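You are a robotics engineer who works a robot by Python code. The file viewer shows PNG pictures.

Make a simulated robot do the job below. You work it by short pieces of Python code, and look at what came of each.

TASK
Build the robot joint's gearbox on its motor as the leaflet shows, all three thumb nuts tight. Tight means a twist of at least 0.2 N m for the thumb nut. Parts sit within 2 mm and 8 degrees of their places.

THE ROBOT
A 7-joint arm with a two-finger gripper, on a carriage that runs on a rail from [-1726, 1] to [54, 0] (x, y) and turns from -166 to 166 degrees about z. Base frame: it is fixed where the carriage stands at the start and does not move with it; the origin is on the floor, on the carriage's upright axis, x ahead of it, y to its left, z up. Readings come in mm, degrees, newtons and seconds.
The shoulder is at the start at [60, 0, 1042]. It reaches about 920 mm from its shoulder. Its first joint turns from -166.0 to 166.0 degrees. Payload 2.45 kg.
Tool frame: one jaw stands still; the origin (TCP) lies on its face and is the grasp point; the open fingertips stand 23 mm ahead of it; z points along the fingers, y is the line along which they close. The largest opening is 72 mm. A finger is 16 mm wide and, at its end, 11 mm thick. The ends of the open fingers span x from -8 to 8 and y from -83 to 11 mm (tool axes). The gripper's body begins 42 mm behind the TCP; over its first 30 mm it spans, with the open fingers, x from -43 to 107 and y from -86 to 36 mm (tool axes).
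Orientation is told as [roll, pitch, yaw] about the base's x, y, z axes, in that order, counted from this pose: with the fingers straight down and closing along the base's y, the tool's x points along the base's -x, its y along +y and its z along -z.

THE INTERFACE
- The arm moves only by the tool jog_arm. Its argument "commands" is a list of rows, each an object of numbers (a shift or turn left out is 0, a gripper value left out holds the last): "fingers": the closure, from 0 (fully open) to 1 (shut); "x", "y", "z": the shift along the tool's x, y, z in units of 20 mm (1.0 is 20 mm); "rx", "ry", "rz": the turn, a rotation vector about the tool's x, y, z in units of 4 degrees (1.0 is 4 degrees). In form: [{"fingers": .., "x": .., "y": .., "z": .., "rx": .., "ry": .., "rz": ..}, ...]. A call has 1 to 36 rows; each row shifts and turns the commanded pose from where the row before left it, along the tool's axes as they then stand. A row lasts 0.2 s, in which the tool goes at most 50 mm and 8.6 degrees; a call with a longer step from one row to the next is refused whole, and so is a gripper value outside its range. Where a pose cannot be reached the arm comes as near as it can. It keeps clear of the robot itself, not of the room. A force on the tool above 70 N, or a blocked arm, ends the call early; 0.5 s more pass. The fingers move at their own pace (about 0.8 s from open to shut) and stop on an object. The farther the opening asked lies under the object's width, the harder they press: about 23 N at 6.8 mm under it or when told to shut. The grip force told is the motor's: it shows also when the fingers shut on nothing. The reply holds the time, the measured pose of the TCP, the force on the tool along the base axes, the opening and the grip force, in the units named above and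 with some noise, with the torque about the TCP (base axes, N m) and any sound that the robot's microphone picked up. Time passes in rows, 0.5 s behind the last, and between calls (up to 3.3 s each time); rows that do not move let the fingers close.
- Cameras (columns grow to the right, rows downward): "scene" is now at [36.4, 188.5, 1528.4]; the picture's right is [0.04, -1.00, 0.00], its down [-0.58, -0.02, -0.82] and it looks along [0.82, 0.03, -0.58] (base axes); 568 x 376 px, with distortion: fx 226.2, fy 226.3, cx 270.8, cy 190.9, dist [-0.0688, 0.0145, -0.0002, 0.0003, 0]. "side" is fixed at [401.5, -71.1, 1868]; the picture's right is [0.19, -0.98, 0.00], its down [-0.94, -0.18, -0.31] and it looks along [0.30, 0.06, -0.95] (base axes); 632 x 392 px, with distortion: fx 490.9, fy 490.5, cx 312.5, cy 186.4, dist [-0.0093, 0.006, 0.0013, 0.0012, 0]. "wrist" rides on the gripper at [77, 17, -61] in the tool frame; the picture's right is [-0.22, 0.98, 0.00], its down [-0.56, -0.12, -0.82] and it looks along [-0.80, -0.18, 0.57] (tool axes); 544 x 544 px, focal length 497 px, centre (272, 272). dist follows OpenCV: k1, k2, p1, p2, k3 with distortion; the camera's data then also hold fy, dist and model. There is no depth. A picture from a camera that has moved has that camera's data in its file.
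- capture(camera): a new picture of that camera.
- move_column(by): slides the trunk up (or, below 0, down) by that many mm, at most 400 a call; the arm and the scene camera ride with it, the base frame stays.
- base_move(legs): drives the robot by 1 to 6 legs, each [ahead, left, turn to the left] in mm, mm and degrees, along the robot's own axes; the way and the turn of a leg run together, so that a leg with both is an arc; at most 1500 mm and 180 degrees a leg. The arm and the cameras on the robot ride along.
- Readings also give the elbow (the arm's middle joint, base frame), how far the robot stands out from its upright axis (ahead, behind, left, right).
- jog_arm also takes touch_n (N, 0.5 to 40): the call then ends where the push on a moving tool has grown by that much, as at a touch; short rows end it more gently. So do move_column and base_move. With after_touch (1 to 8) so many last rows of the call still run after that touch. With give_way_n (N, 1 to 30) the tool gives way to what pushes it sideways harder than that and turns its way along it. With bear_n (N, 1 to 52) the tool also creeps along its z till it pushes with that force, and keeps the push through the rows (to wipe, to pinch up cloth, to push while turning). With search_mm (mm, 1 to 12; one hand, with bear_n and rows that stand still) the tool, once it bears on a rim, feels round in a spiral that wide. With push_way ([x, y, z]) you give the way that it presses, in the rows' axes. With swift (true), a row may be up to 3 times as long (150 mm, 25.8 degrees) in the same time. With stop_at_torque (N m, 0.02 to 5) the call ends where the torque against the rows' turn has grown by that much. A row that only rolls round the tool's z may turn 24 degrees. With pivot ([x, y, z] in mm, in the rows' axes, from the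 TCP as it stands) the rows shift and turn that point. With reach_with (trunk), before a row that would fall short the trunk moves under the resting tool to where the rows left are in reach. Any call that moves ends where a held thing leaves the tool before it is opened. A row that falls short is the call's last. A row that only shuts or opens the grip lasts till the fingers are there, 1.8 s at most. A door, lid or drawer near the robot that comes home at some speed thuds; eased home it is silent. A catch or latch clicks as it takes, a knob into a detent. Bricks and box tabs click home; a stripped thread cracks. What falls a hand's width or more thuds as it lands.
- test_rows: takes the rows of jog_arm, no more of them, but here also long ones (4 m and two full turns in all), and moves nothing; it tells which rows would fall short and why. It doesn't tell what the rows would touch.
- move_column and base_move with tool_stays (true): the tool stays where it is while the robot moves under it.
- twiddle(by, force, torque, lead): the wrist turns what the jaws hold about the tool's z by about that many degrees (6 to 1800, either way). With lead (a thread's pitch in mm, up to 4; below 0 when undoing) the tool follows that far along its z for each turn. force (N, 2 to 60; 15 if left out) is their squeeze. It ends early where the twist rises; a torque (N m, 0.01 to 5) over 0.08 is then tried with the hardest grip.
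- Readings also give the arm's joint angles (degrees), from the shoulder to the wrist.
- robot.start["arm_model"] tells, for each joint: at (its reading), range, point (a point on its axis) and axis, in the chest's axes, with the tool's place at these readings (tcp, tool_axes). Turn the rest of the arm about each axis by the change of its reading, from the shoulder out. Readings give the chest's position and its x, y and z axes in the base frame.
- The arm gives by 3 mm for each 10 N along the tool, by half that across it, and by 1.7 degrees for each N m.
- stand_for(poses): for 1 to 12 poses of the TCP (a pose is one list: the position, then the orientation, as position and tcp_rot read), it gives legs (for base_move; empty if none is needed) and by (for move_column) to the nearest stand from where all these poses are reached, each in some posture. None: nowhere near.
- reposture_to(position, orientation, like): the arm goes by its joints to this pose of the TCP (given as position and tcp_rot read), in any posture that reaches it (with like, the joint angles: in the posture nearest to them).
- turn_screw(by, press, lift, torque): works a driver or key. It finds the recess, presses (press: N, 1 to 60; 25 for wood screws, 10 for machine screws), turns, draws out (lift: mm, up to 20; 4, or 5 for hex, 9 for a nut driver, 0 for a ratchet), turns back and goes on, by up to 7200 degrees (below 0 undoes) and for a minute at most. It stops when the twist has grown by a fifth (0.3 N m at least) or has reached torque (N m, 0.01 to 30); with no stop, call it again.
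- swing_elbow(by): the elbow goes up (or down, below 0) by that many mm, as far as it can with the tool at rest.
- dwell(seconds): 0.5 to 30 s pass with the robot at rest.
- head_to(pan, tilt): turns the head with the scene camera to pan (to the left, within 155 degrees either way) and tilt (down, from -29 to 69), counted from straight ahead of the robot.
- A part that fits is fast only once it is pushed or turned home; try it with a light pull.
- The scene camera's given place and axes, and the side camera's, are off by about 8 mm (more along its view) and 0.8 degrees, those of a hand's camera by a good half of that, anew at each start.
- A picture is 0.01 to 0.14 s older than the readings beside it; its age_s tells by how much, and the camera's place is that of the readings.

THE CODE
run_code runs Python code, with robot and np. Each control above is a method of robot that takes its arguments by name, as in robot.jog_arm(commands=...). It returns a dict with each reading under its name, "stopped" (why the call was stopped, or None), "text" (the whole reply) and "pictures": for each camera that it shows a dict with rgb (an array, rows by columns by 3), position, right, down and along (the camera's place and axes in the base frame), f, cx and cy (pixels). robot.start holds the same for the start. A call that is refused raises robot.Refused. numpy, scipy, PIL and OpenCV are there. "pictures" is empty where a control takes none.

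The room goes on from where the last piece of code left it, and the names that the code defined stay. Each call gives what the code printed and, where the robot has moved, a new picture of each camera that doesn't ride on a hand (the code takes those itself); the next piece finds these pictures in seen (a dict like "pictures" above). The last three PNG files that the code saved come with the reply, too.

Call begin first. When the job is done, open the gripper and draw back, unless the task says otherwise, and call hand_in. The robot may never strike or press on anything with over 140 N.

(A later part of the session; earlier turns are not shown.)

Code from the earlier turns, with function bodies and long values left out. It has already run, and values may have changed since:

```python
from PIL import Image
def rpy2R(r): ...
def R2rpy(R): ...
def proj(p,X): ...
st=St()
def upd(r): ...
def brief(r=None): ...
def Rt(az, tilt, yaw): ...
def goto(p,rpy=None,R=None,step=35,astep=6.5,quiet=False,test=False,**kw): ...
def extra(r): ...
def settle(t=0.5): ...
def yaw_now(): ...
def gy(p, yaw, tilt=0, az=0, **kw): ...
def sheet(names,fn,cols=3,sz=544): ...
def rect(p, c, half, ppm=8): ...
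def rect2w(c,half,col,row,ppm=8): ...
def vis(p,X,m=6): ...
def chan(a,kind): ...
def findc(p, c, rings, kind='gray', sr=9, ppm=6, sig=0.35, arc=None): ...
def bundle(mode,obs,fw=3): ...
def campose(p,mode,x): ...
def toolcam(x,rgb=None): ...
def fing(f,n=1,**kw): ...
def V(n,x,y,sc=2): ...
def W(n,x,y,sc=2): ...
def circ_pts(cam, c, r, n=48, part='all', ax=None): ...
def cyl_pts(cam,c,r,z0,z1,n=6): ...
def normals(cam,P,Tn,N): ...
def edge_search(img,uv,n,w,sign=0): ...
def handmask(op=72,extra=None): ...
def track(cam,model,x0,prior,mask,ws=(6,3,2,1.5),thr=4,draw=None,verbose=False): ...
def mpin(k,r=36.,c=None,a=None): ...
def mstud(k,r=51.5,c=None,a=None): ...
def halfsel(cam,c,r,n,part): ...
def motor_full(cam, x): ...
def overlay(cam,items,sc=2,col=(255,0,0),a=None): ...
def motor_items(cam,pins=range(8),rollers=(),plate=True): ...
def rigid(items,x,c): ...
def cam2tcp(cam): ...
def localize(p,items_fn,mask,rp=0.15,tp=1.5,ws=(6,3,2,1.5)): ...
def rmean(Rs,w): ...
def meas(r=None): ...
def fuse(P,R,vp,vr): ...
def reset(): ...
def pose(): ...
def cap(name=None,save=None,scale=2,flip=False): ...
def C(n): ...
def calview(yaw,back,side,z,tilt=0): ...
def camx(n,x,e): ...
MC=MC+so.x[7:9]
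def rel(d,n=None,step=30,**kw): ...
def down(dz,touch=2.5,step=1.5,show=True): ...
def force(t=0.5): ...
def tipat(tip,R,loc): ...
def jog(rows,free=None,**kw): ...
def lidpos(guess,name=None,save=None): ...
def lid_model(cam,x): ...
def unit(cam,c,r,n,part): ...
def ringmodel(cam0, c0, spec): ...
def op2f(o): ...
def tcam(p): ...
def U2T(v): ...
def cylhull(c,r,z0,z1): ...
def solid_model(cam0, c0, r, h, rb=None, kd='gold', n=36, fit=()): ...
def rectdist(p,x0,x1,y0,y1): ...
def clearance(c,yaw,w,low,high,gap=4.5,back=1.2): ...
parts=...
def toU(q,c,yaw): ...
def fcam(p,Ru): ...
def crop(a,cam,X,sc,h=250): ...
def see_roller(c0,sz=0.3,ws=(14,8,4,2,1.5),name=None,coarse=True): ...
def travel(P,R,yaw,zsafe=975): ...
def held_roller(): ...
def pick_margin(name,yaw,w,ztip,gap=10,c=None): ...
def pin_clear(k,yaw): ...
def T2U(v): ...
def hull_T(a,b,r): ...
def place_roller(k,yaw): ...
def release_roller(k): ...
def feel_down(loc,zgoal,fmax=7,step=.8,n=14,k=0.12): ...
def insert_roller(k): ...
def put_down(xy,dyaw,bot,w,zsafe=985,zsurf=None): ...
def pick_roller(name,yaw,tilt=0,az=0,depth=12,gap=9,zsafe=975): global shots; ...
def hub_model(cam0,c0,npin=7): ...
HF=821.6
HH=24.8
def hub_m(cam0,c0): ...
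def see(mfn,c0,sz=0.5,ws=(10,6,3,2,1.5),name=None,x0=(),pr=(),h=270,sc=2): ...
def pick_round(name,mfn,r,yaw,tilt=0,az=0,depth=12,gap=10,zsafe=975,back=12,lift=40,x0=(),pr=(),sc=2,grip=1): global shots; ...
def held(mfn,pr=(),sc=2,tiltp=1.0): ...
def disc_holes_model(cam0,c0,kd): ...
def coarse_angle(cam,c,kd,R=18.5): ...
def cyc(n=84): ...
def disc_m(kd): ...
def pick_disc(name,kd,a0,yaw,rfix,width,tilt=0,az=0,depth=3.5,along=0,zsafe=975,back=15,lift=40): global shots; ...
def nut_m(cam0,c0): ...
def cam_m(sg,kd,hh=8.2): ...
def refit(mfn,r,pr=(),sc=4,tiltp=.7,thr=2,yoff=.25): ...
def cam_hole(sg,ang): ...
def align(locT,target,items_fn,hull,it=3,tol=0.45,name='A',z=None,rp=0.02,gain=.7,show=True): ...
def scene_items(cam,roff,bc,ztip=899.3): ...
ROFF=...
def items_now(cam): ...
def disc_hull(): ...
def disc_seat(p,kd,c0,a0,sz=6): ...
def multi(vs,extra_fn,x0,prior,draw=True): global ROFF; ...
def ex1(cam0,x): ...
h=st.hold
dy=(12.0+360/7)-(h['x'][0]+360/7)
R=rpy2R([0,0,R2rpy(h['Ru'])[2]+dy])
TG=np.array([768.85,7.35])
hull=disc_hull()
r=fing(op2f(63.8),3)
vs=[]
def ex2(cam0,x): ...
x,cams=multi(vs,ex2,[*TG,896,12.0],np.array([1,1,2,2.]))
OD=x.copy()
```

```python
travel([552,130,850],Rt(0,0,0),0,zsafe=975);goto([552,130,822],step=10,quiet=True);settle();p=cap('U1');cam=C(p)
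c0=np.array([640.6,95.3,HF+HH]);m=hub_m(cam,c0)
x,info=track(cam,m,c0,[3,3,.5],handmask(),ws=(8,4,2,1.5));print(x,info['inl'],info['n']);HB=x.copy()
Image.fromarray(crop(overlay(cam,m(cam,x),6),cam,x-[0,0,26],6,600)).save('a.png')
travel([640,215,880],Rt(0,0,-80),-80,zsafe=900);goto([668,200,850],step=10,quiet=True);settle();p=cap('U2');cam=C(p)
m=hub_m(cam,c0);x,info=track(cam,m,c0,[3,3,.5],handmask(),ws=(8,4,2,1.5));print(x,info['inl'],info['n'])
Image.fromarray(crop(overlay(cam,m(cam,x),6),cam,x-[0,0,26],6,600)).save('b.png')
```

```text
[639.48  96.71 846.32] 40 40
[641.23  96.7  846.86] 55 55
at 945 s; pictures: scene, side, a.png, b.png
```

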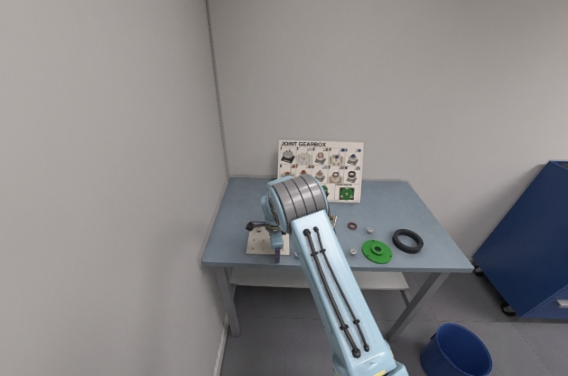

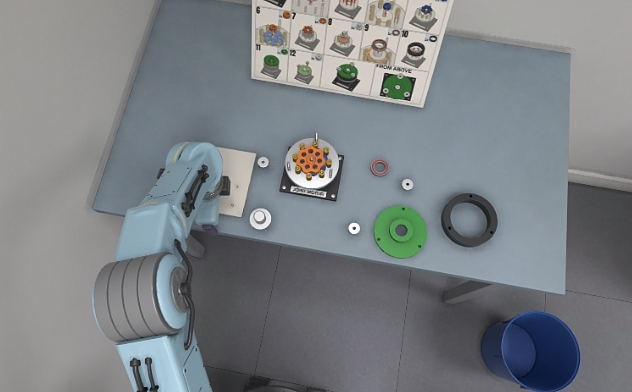

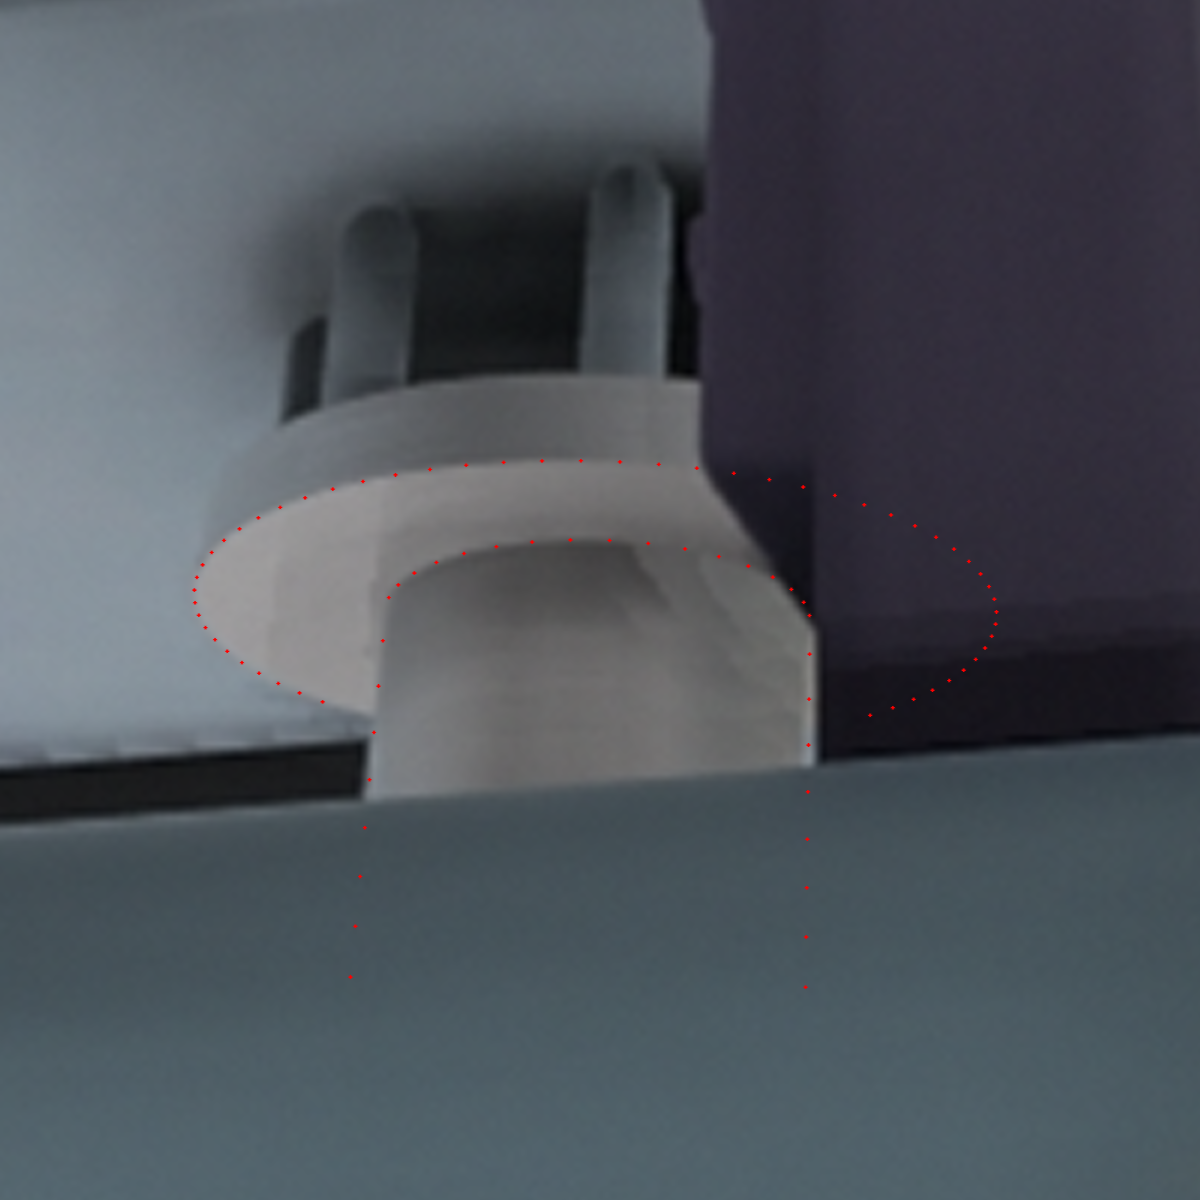

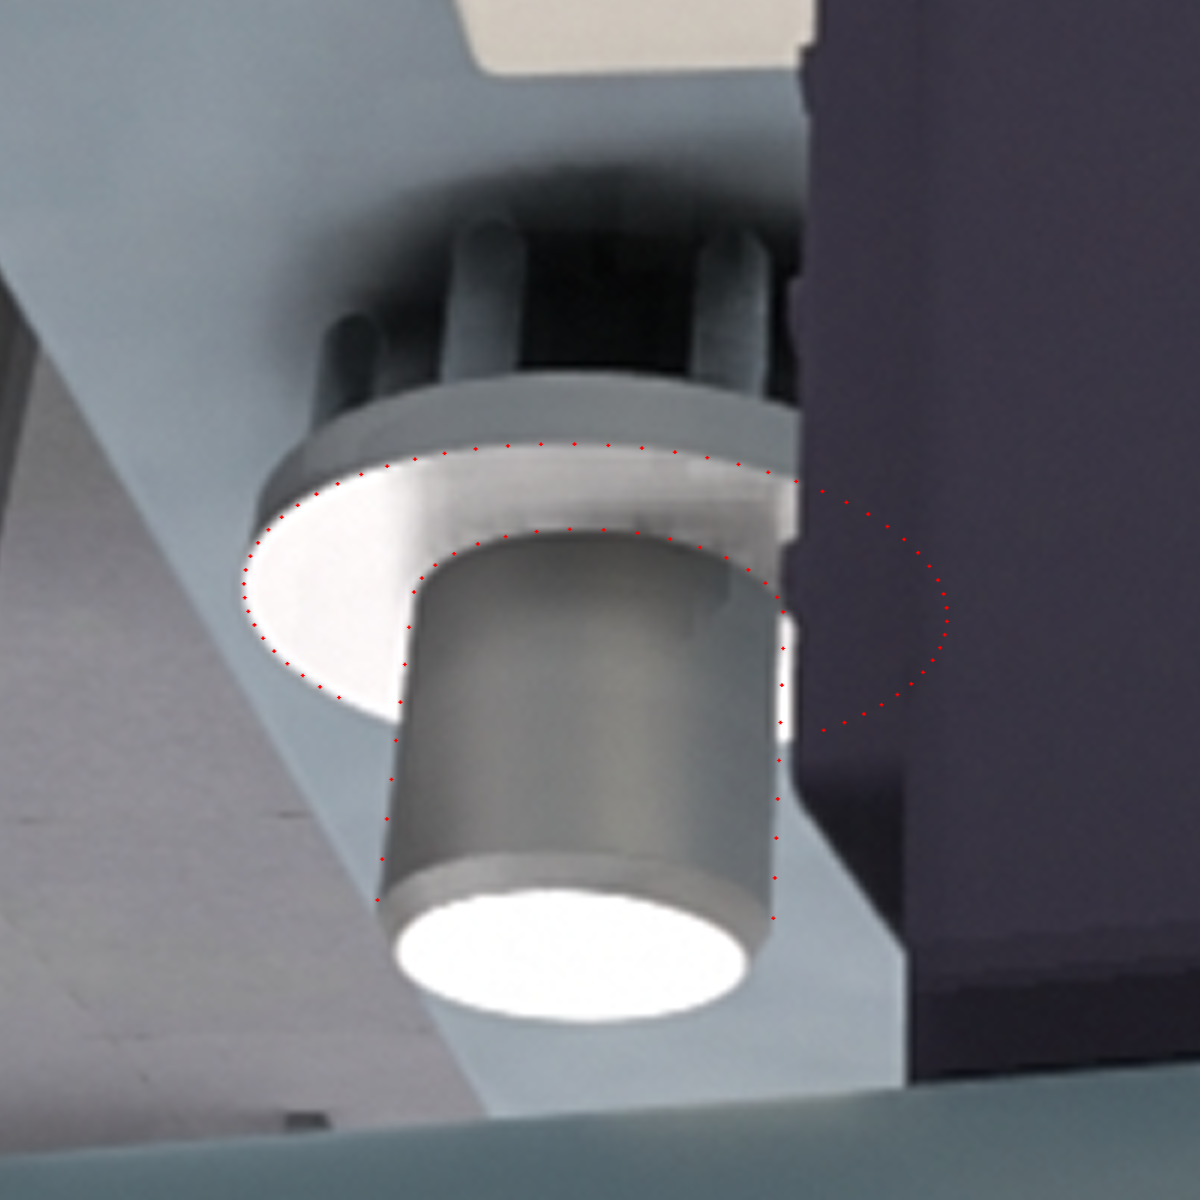

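```python
def hub_full(a_init,full=False,zlo=2.5,zhi=9):
    def mfn(cam0,c0):
        m0=hub_m(cam0,c0);tt,dt=unit(cam0,c0,11,36,'all');tn,dn=unit(cam0,c0,22,48,'near')
        v=np.array(c0[:2])-cam0['position'][:2];va=np.degrees(np.arctan2(-v[1],-v[0]))
        ks=[k for k in range(7) if abs((a_init+k*360/7-va+180)%360-180)<62]
        def m(cam,x):
            c=np.array(x[:3]);out=m0(cam,c)
            Rp,rp,rt,hh,ft=(x[4:9] if full else HUBG)
            out.append((c+[0,0,hh-HH]+dt*rt,tt,dt,'gray',0))
            out.append((c-[0,0,HH+ft]+dn*23.45,tn,dn,'gray',0))
            for k in ks:
                a=np.radians(x[3]+k*360/7);q=c[:2]+Rp*np.array([np.cos(a),np.sin(a)]);zb=c[2]-45
                out.append((*cyl_pts(cam,q,rp,zb+zlo,zb+zhi,8),'gray',0))
            return out
        return m
    return mfn
def px2ang(cam,c,uv):
    # angle of a pin whose middle shows at pixel uv
    best=[]
    for a in np.arange(0,360,.25):
        q=np.array([c[0]+18.5*np.cos(np.radians(a)),c[1]+18.5*np.sin(np.radians(a)),807]);d=q[:2]-c[:2]
        if d@(cam['position'][:2]-c[:2])>0: best.append((abs(proj(cam,q)[0][0]-uv),a))
    return min(best)[1]
ims=[]
for n,c0,us in(('U1',[639.48,96.71,846.32],(370,627)),('U2',[641.23,96.7,846.86],(485,732))):
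    cam=C(n);c0=np.array(c0);u0=int(proj(cam,c0-[0,0,26])[0][0]*6)-600
    aa=[px2ang(cam,c0,(u0+u_)/6) for u_ in us];print(aa,[a%(360/7) for a in aa])
    a0=aa[0]%(360/7);m=hub_full(a0,True)(cam,c0)
    x,info=track(cam,m,[*c0,a0,18.5,2.3,11,24.8,5],[1,1,.3,3,.5,.5,.5,1,1],handmask(),ws=(4,3,2,1.5),thr=2);print(n,x,info['inl'],info['n'])
    ims.append(crop(overlay(cam,m(cam,x),4),cam,x[:3]-[0,0,26],4,400))
sheet(ims,'a.png',2,800)
```

```text
[np.float64(212.0), np.float64(160.25)] [np.float64(6.285714285714278), np.float64(5.964285714285708)]
U1 [639.48  96.73 846.31   5.64  18.46   2.38  11.    24.8    4.97] 77 79
[np.float64(108.5), np.float64(56.75)] [np.float64(5.642857142857139), np.float64(5.321428571428569)]
U2 [641.2   96.62 846.81   5.34  18.46   2.42  11.05  23.79   5.06] 133 134
at 945 s; pictures: a.png
```

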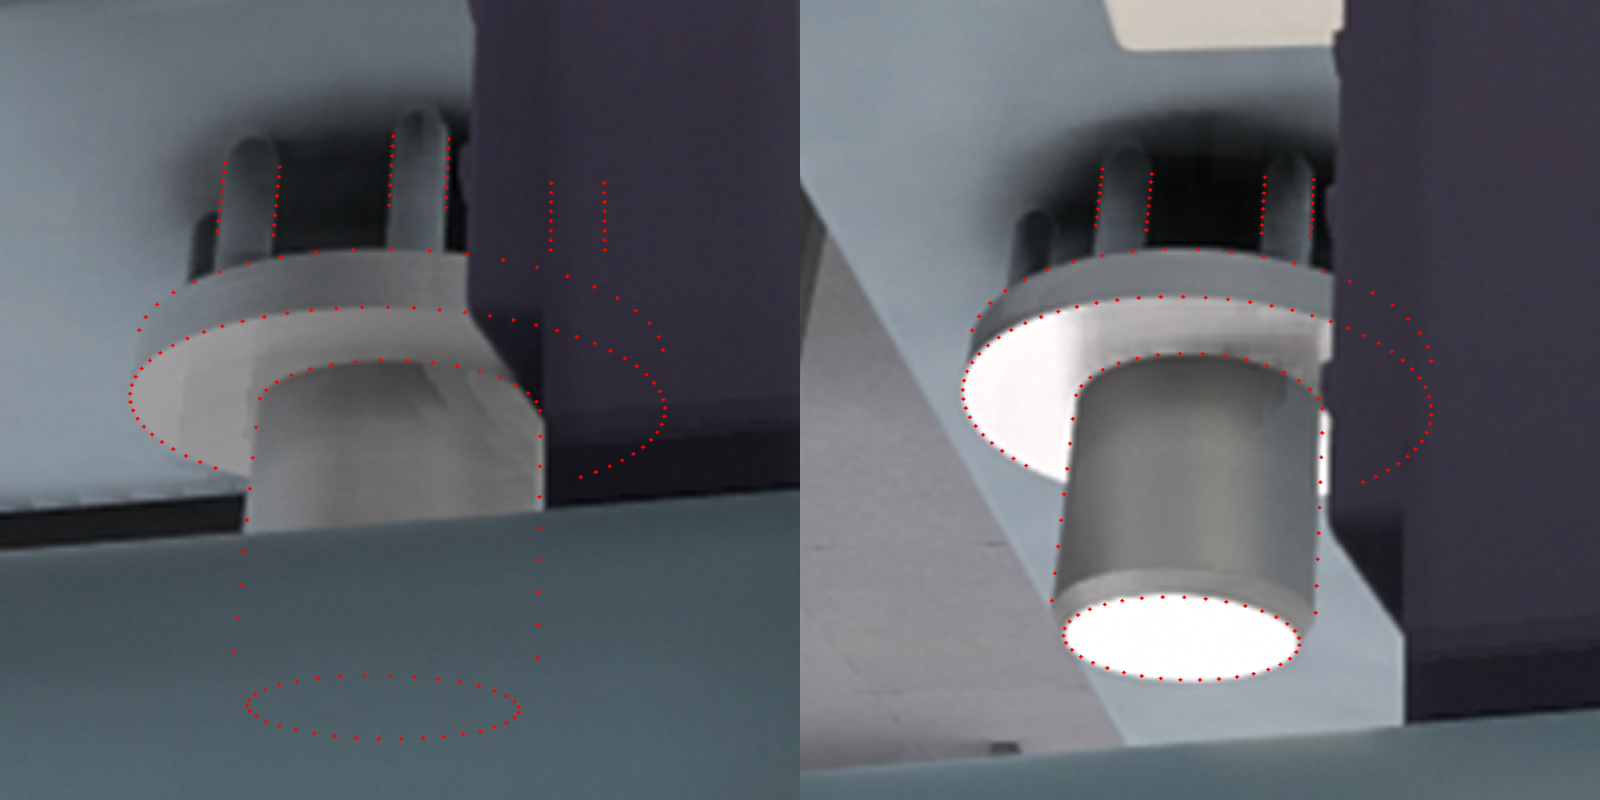

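```python
HUBG=(18.46,2.4,11.03,23.8,5.03)
parts['hub']=([640.3,96.7],24,HF+HH)
hm_=hub_full(5.5,zlo=2.5,zhi=6)
pick_round('hub',hm_,12.45,-12,depth=18,x0=[5.5],pr=[1],zsafe=900);parts.pop('hub')
h=st.hold;h['height']=45.0
dy=11.7-5.5;R=rpy2R([0,0,R2rpy(h['Ru'])[2]+dy]);HT=np.array([768.8,4.6])
travel(np.array([*HT,935])-R@h['bot'],R,h['yaw']+dy,zsafe=995)
x=refit(hm_,12.45,[1.5],sc=3,tiltp=.5,thr=3)
```

```text
seen [640.3   95.6  845.49   5.47] 119 / 123 in tool [-12.39 -20.38  38.9 ]
  seen [640.51  95.4  845.98   5.37] 98 / 99 in tool [ -0.4  -16.36   3.6 ]
t 956.9 pos [643.6, 108.5, 849.5] rot [0.0, -0.1, -12.1] F [0.1, -0.9, -0.7] T [-0.04, 0.04, 0.05] open 24.0 ff 23.3  
  weight [-0.37  0.19 -0.36]
  held [0.4  0.27 0.71 0.13 0.24 3.75] 64 / 69 top [ -0.45 -12.18   3.44] bottom [ -0.33 -11.99  48.02] open 24.0
  held [ 0.01 -0.04 -0.22 -0.13  0.1   5.66] 106 / 112 top [ -0.46 -12.24   3.66] open 24.0
at 963 s; pictures: scene, side, a.png
```

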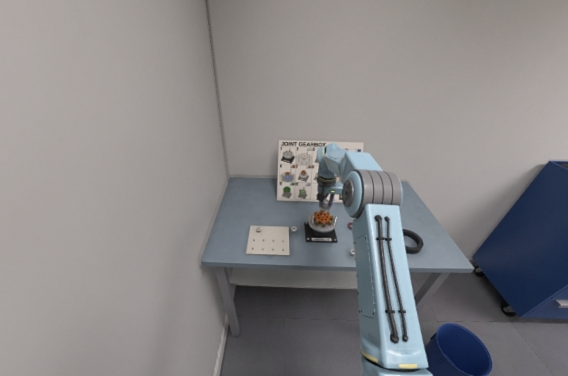

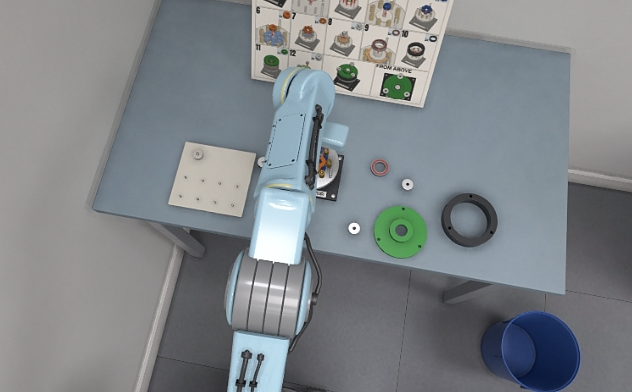

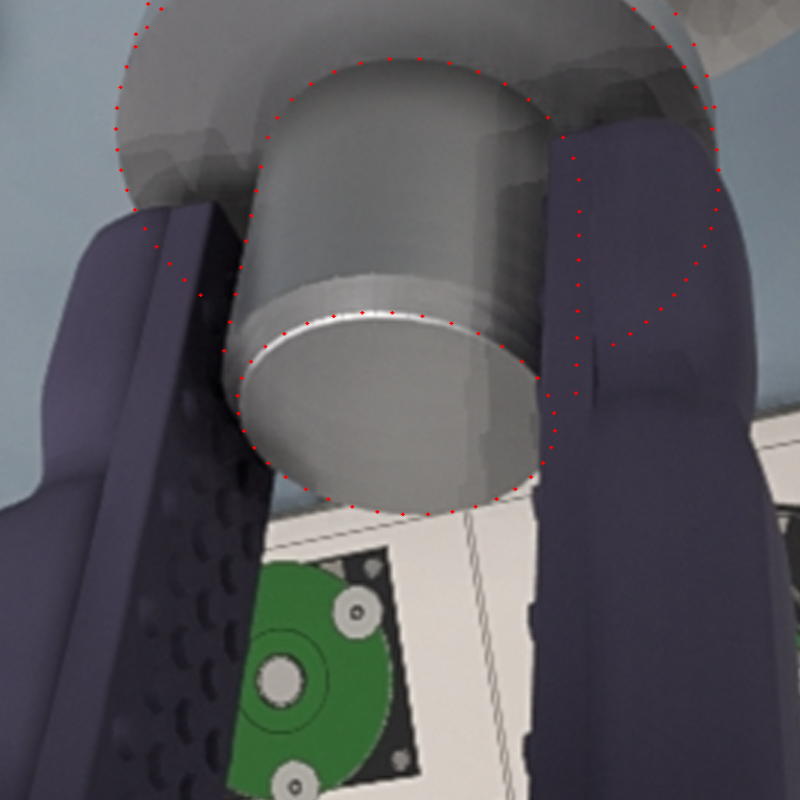

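```python
hull=hull_T(h['topT'],h['topT']+[0,0,25],13)+hull_T(h['topT']+[0,0,24],h['topT']+[0,0,30],24)+hull_T(h['topT']+[0,0,30],h['bot'],21.5)
def items_d(cam): return scene_items(cam,ROFF,None)+disc_m('red')(cam,OD[:3])(cam,OD)[1:]
goto(np.array([*HT,908])-R@h['bot'],R=R,step=5,quiet=True)
Q,e,_=align(h['bot'],HT,items_d,hull,it=2,tol=.6,show=False)
goto(np.array([*HT,899])-R@h['bot'],R=R,step=2,quiet=True)
Q,e,_=align(h['bot'],HT,items_d,hull,it=4,tol=.45,z=899)
r=down(Q[2]-890,touch=4,step=.7);print(st.P+st.R@h['bot'],force())
cap('x','c.png',1.5)
```

```text
held at [769.62   4.66 906.99] err [-0.82 -0.06] rpy [ 0.03  0.03 -5.86] corr [-0.28 -0.07  0.98] inl 100 / 119
  held at [769.63   4.67 907.02] err [-0.83 -0.07] rpy [ 0.03  0.03 -5.86] corr [-0.22  0.03  0.31] inl 99 / 113
  held at [768.1    4.81 898.93] err [ 0.7  -0.21] rpy [ 0.02  0.03 -5.87] corr [0.34 0.25 0.36] inl 103 / 113
  held at [768.13   4.81 899.  ] err [ 0.67 -0.21] rpy [ 0.02  0.03 -5.87] corr [0.42 0.23 0.11] inl 107 / 113
  held at [768.83   4.53 898.86] err [-0.03  0.07] rpy [ 0.03  0.02 -5.88] corr [-0.07  0.34  0.17] inl 108 / 119
t 972.8 pos [769.3, 15.8, 939.0] rot [0.0, 0.1, -5.9] F [0.3, -0.2, -0.2] T [0.0, 0.0, -0.01] open 24.0 ff 22.5  
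[768.73   4.6  890.17] [-0.02 -0.39 -0.71]
at 973 s; pictures: scene, side, b.png, c.png
```

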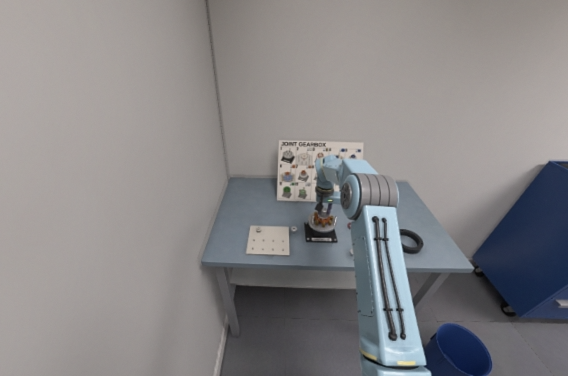

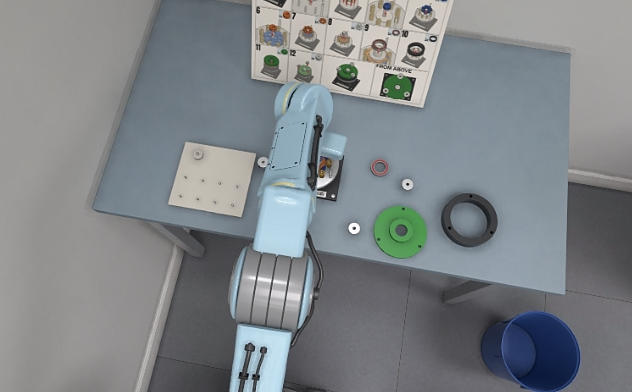

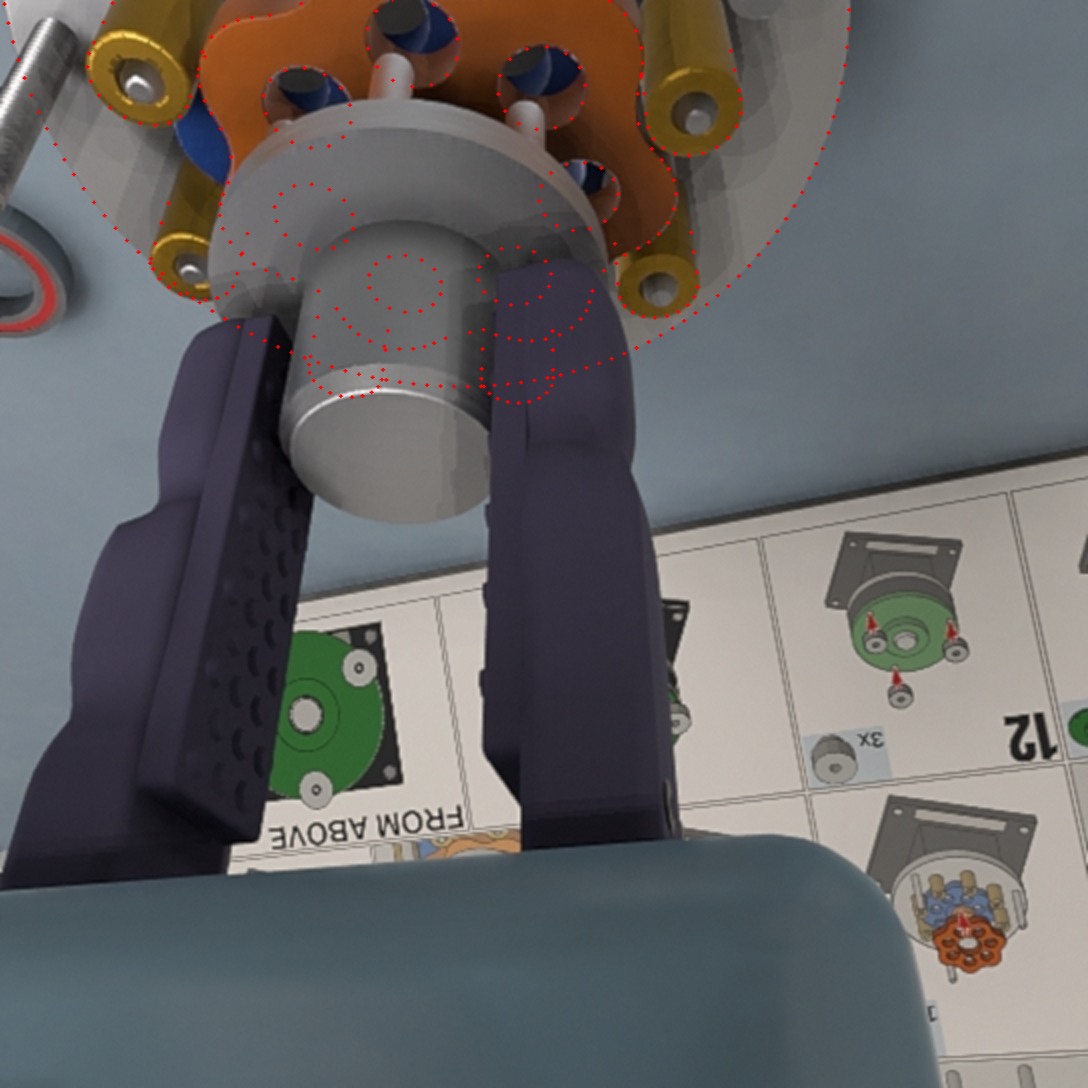

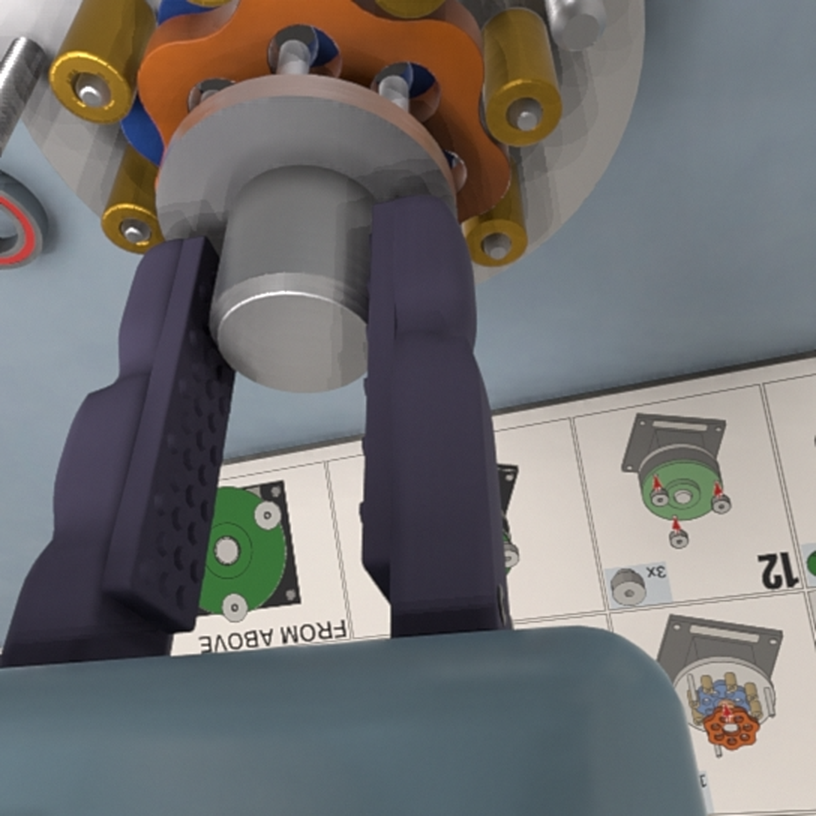

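```python
r=down(12,touch=4,step=.6);print(st.P+st.R@h['bot'],force())
Q,e,_=align(h['bot'],HT,items_d,hull,it=1)
```

```text
t 978.0 pos [769.7, 16.2, 929.5] rot [-0.1, 0.0, -5.9] F [0.6, -0.1, 1.1] T [0.01, -0.03, 0.02] open 24.0 ff 23.0 STOP stopped in row 20: the force on the tool changed by as much as was asked; the commanded pose now lies on the row's line, as far along as the tool got
   >> stopped in row 20: the force on the tool changed by as much as was asked; the commanded pose now lies on the row's line, as far along as the tool got
[768.71   5.07 881.08] [-0.26 -0.19 -0.03]
  held at [769.26   4.52 880.85] err [-0.46  0.08] rpy [-0.02  0.06 -5.89] corr [-0.32  0.41  0.15] inl 126 / 143
at 979 s; pictures: scene, side, b.png
```

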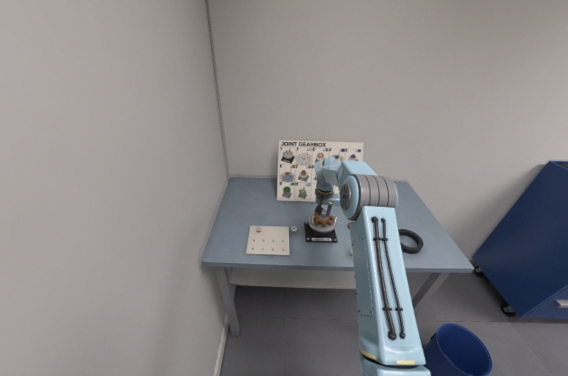

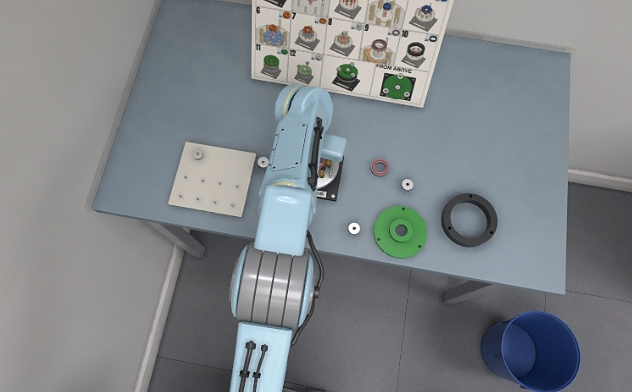

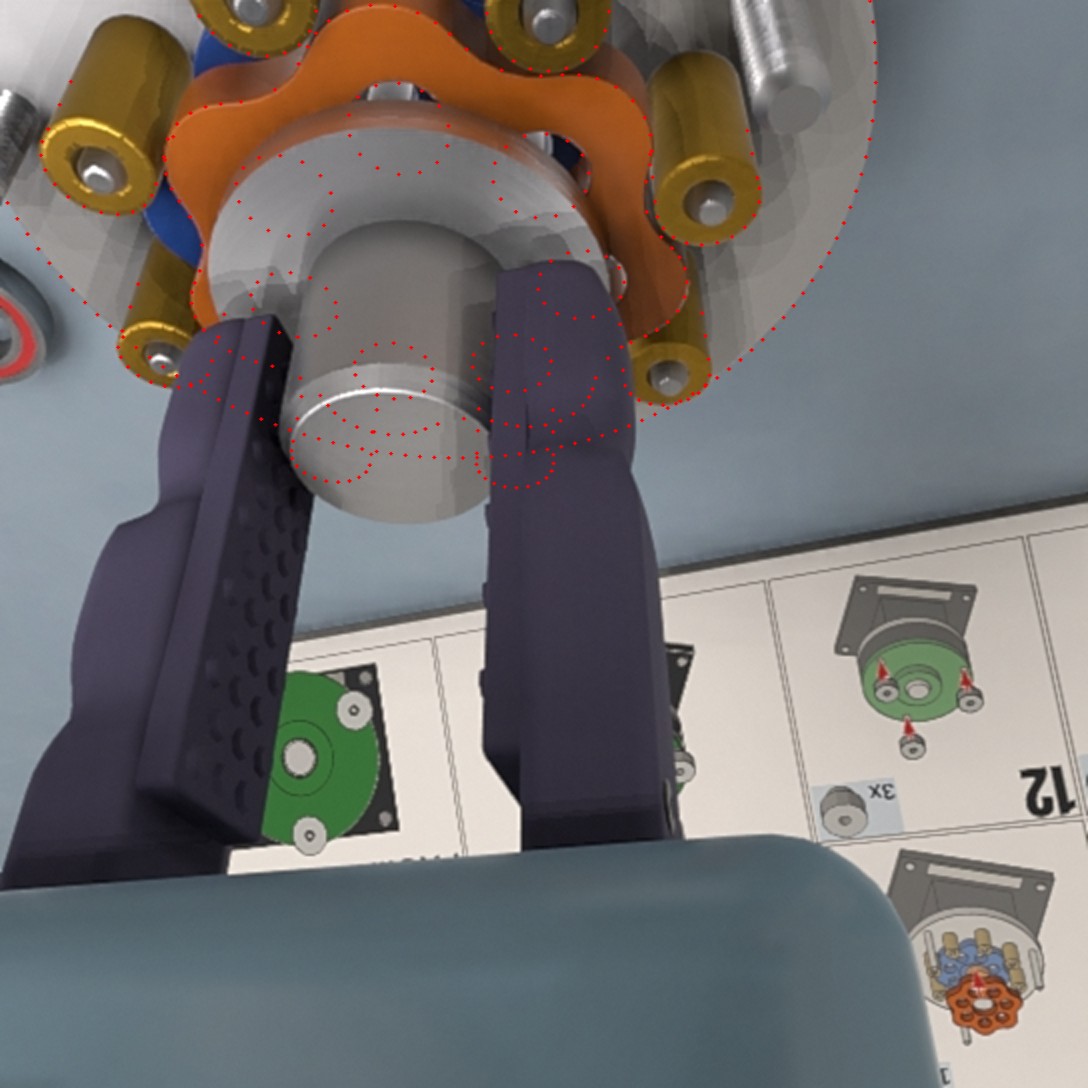

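```python
fing(op2f(30),2);brief();rel(st.R[:,1]*2);rel([0,0,30],n=6);rel([0,0,12]);fing(0)
vs=[]
for yaw,back,side in((-6,35,34),(-96,35,34)):
    a=np.radians(yaw);f=np.array([np.cos(a),np.sin(a)]);l=np.array([-f[1],f[0]])
    gy([*(MC-back*f+side*l),968],yaw,quiet=True);settle();n='Q%d'%(len(vs)+2);cap(n);vs.append(n)
def ex3(cam0,x):
    m0=hub_m(cam0,x[:3]);tt,dt=unit(cam0,x[:3],11,36,'all')
    return lambda cam,x: m0(cam,x)+[(x[:3]+[0,0,-1.0]+dt*11.03,tt,dt,'gray',0)]
x,cams=multi(vs,ex3,[769.2,4.6,925.8],np.array([1,1,2.]));print(x,x[:2]-MC);HC=x.copy()
def bear_m(cam0,c0):
    t,d=unit(cam0,c0,15,48,'all');tn,dn=unit(cam0,c0,15,48,'near')
    def m(cam,x):
        c=np.array(x[:3]);g=x[3:8] if len(x)>3 else BG
        return [(c+d*g[0],t,d,'red',1),(c+d*g[1],t,d,'red',-1),(c+d*g[2],t,d,'gray',0),(c+d*g[3],t,d,'gray',0),(c-[0,0,g[4]]+dn*g[3],tn,dn,'gray',0)]
    return m
ims=[]
for n in('K9','S5','K1','S7'):
    cam=C(n);c0=[811,-144.1,809.3];m=bear_m(cam,c0);x,info=track(cam,m,[*c0,15,18,12.9,20.5,8],[2,2,.2,1,1,1,1,1],handmask(),ws=(4,3,2,1.5));print(n,x,info['inl'],info['n'])
    ims.append(crop(overlay(cam,m(cam,x),4),cam,x[:3],4,350))
sheet(ims[:2],'b.png',2,700)
```

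```text
t 979.7 pos [769.7, 16.5, 929.5] rot [0.1, 0.0, -5.7] F [-0.4, 0.5, -0.1] T [0.02, 0.0, -0.01] open 30.2 ff 0.1  
[769.29   4.36 926.08] [ 0.04 -0.47]
K9 [ 811.24 -143.94  809.3    15.29   17.95   12.74   20.55    7.89] 197 198
S5 [ 810.9  -143.65  809.3    15.33   17.79   12.54   20.54    0.52] 212 212
K1 [ 810.5  -144.22  809.3    15.36   17.8    12.61   20.57    0.12] 214 214
S7 [ 810.94 -144.78  809.3    15.15   17.97   12.67   20.46    7.82] 189 190
at 988 s; pictures: scene, side, a.png, b.png
```

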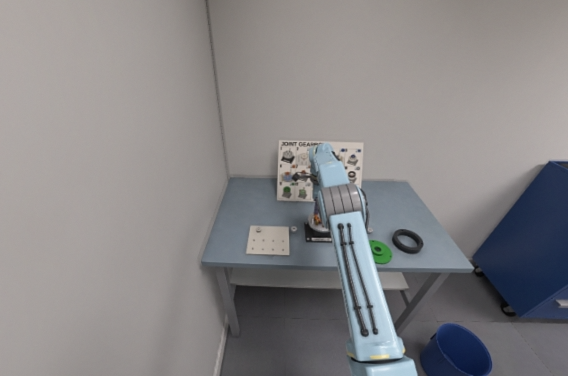

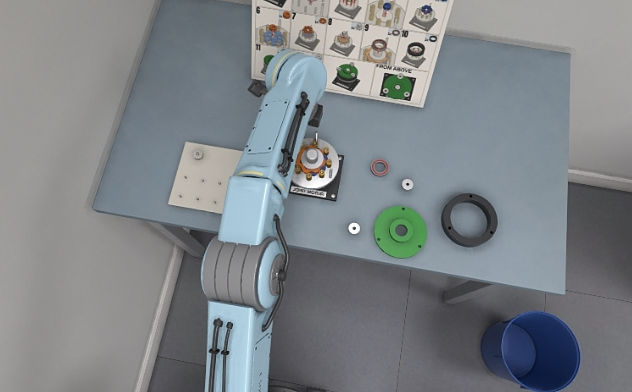

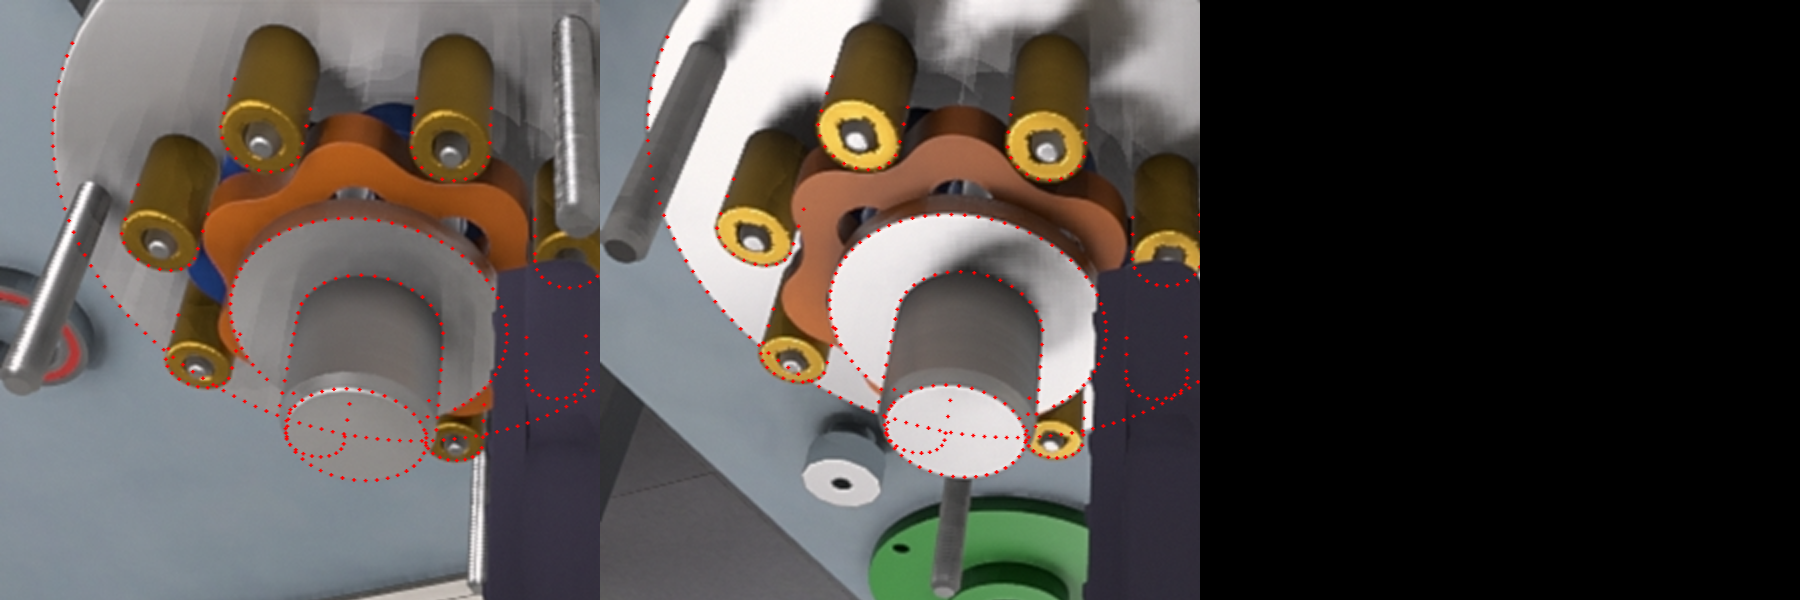

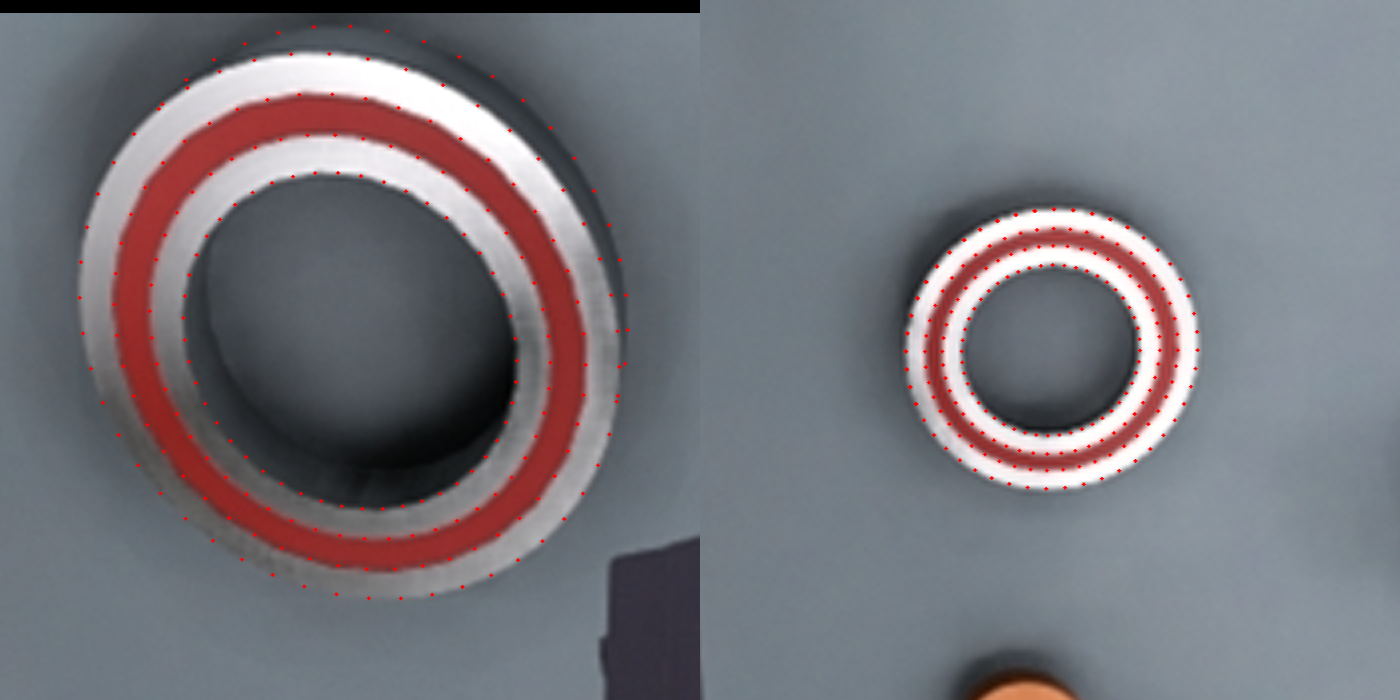

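```python
BG=(15.25,17.95,12.75,20.55,7.9)
parts['bear']=([811,-144.1],21,809.3)
pick_round('bear',bear_m,20.55,5,depth=5.8,sc=3,zsafe=975);parts.pop('bear')
h=st.hold;h['height']=7.9
R=rpy2R([0,0,-15]);travel(np.array([*HC[:2],945])-R@h['bot'],R,-15,zsafe=985)
x=refit(bear_m,20.55,[],sc=3,tiltp=1,thr=3)
hull=hull_T(h['topT'],h['bot'],21.3)
def items_h(cam):
    out=scene_items(cam,ROFF,None);t,d=unit(cam,HC,22,48,'near')
    return out+[(HC-[0,0,HH]+d*23.45,t,d,'rgb',0),(HC-[0,0,HH]+d*12.45,t,d,'gray',0)]
Q,e,_=align(h['bot'],HC,items_h,hull,it=1,show=False)
goto(np.array([*HC[:2],928])-R@h['bot'],R=R,step=4,quiet=True)
Q,e,_=align(h['bot'],HC,items_h,hull,it=4,tol=.45,z=928)
```

```text
seen [ 810.54 -144.17  809.16] 196 / 198 in tool [-11.68 -27.59  38.24]
  seen [ 810.75 -143.84  809.45] 192 / 198 in tool [ -0.24 -23.63  16.08]
t 1001.0 pos [809.3, -124.7, 825.8] rot [0.0, 0.0, 4.8] F [0.3, -0.4, -0.2] T [-0.02, -0.02, 0.03] open 40.0 ff 22.9  
  weight [-0.02 -0.08 -0.33]
  held [ 0.03  0.32 -0.2  -0.15 -0.05] 138 / 144 top [ -0.03 -20.23  16.6 ] bottom [ -0.05 -20.24  24.65] open 40.0
  held [-0.07  0.11  0.07  0.02 -0.08] 158 / 172 top [  0.04 -20.19  16.53] open 40.0
  held at [769.45   3.57 945.37] err [-0.16  0.79] rpy [  0.     0.   -14.62] corr [-0.19  0.4   0.12] inl 91 / 95
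  held at [769.64   4.79 927.61] err [-0.35 -0.43] rpy [ -0.17  -0.03 -15.11] corr [0.03 0.07 0.31] inl 100 / 107
  held at [769.65   4.8  927.63] err [-0.36 -0.44] rpy [ -0.17  -0.03 -15.11] corr [-0.07  0.01  0.27] inl 99 / 106
  held at [768.7    4.7  928.48] err [ 0.59 -0.35] rpy [ -0.14   0.   -15.13] corr [ 0.62 -0.13 -0.16] inl 99 / 104
  held at [769.7    4.79 928.33] err [-0.41 -0.43] rpy [ -0.21  -0.05 -15.12] corr [-0.28 -0.12 -0.06] inl 100 / 107
at 1012 s; pictures: scene, side, a.png, b.png
```

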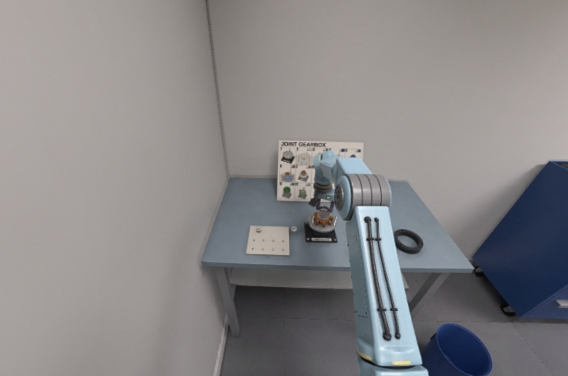

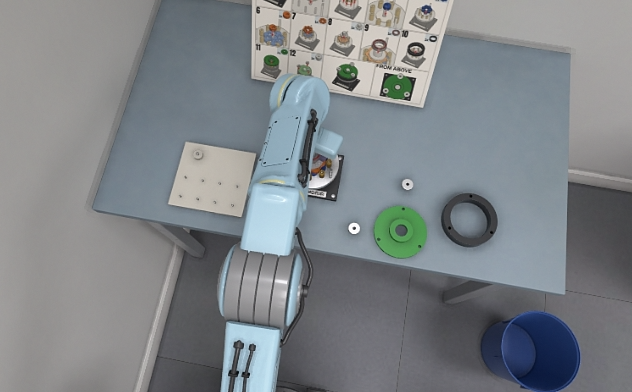

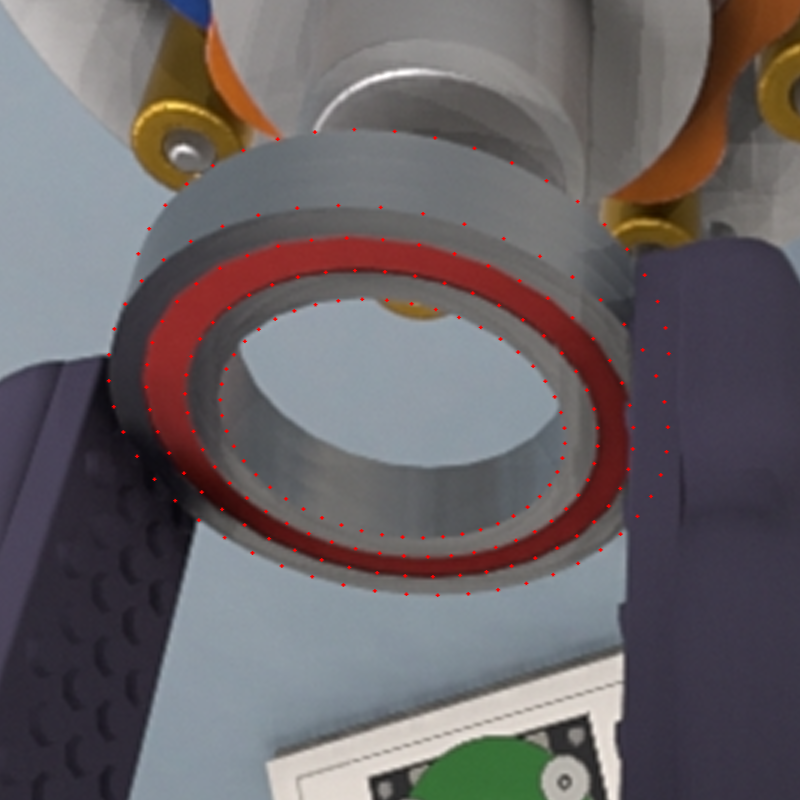

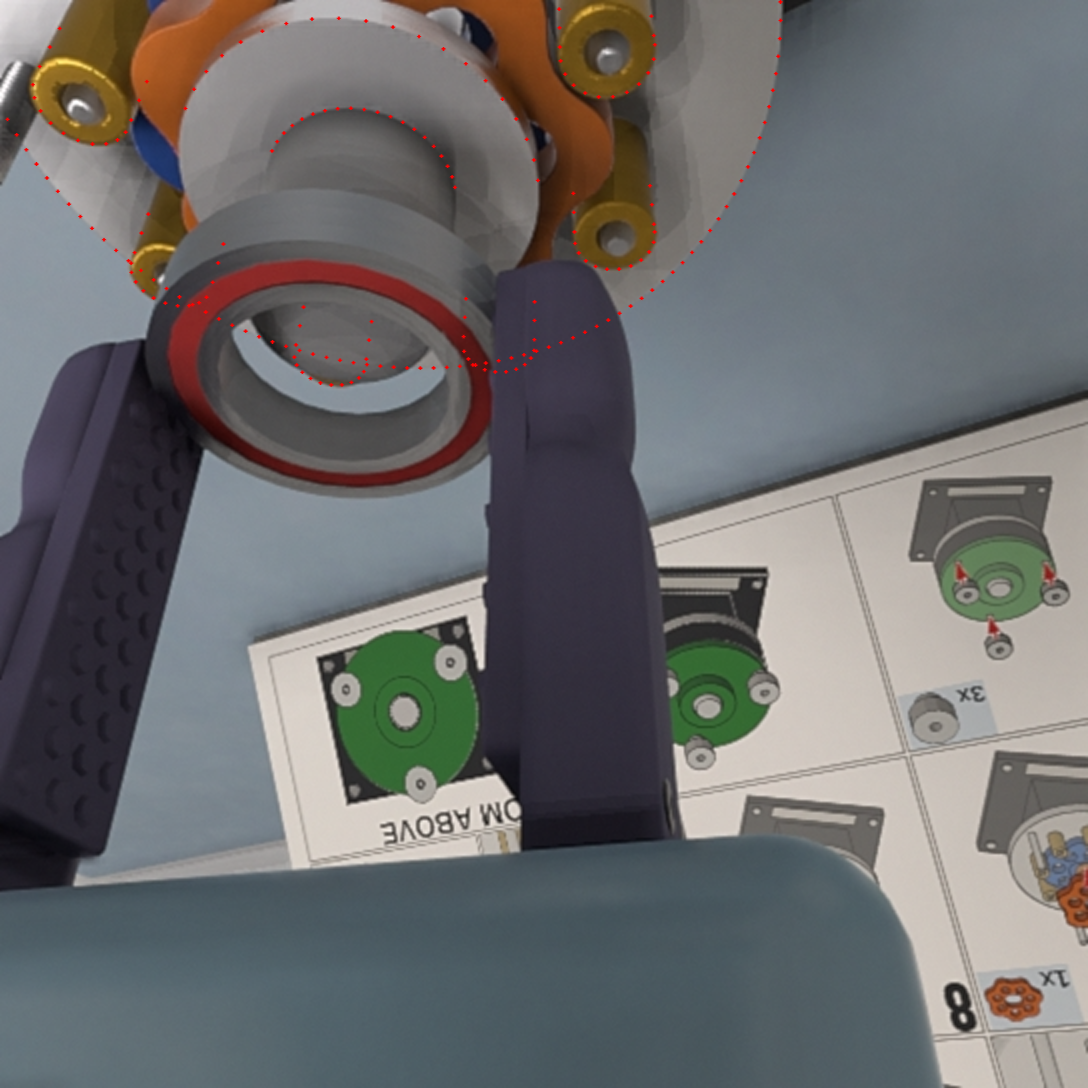

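```python
import inspect
h=st.hold
Q,e,c2=align(h['bot'],HC,items_h,hull,it=2,tol=0.5)
print(force())
r=down(7,touch=3,step=1)
print((st.P+st.R@h['bot']), force())
cap('a','a.png',1.5)
```

```text
held at [769.7    4.8  928.37] err [-0.41 -0.45] rpy [ -0.21  -0.05 -15.12] corr [0.18 0.14 0.18] inl 100 / 106
  held at [769.69   4.81 928.37] err [-0.41 -0.45] rpy [ -0.21  -0.05 -15.12] corr [-0.04 -0.11  0.22] inl 101 / 107
[-0.04  0.27 -0.45]
t 1015.9 pos [773.6, 23.4, 945.6] rot [0.0, -0.1, -15.3] F [-0.4, -0.1, -0.3] T [0.01, 0.01, -0.02] open 40.0 ff 22.7  
[769.36   4.6  921.41] [ 0.07 -0.02 -0.72]
at 1016 s; pictures: scene, side, b.png, a.png
```

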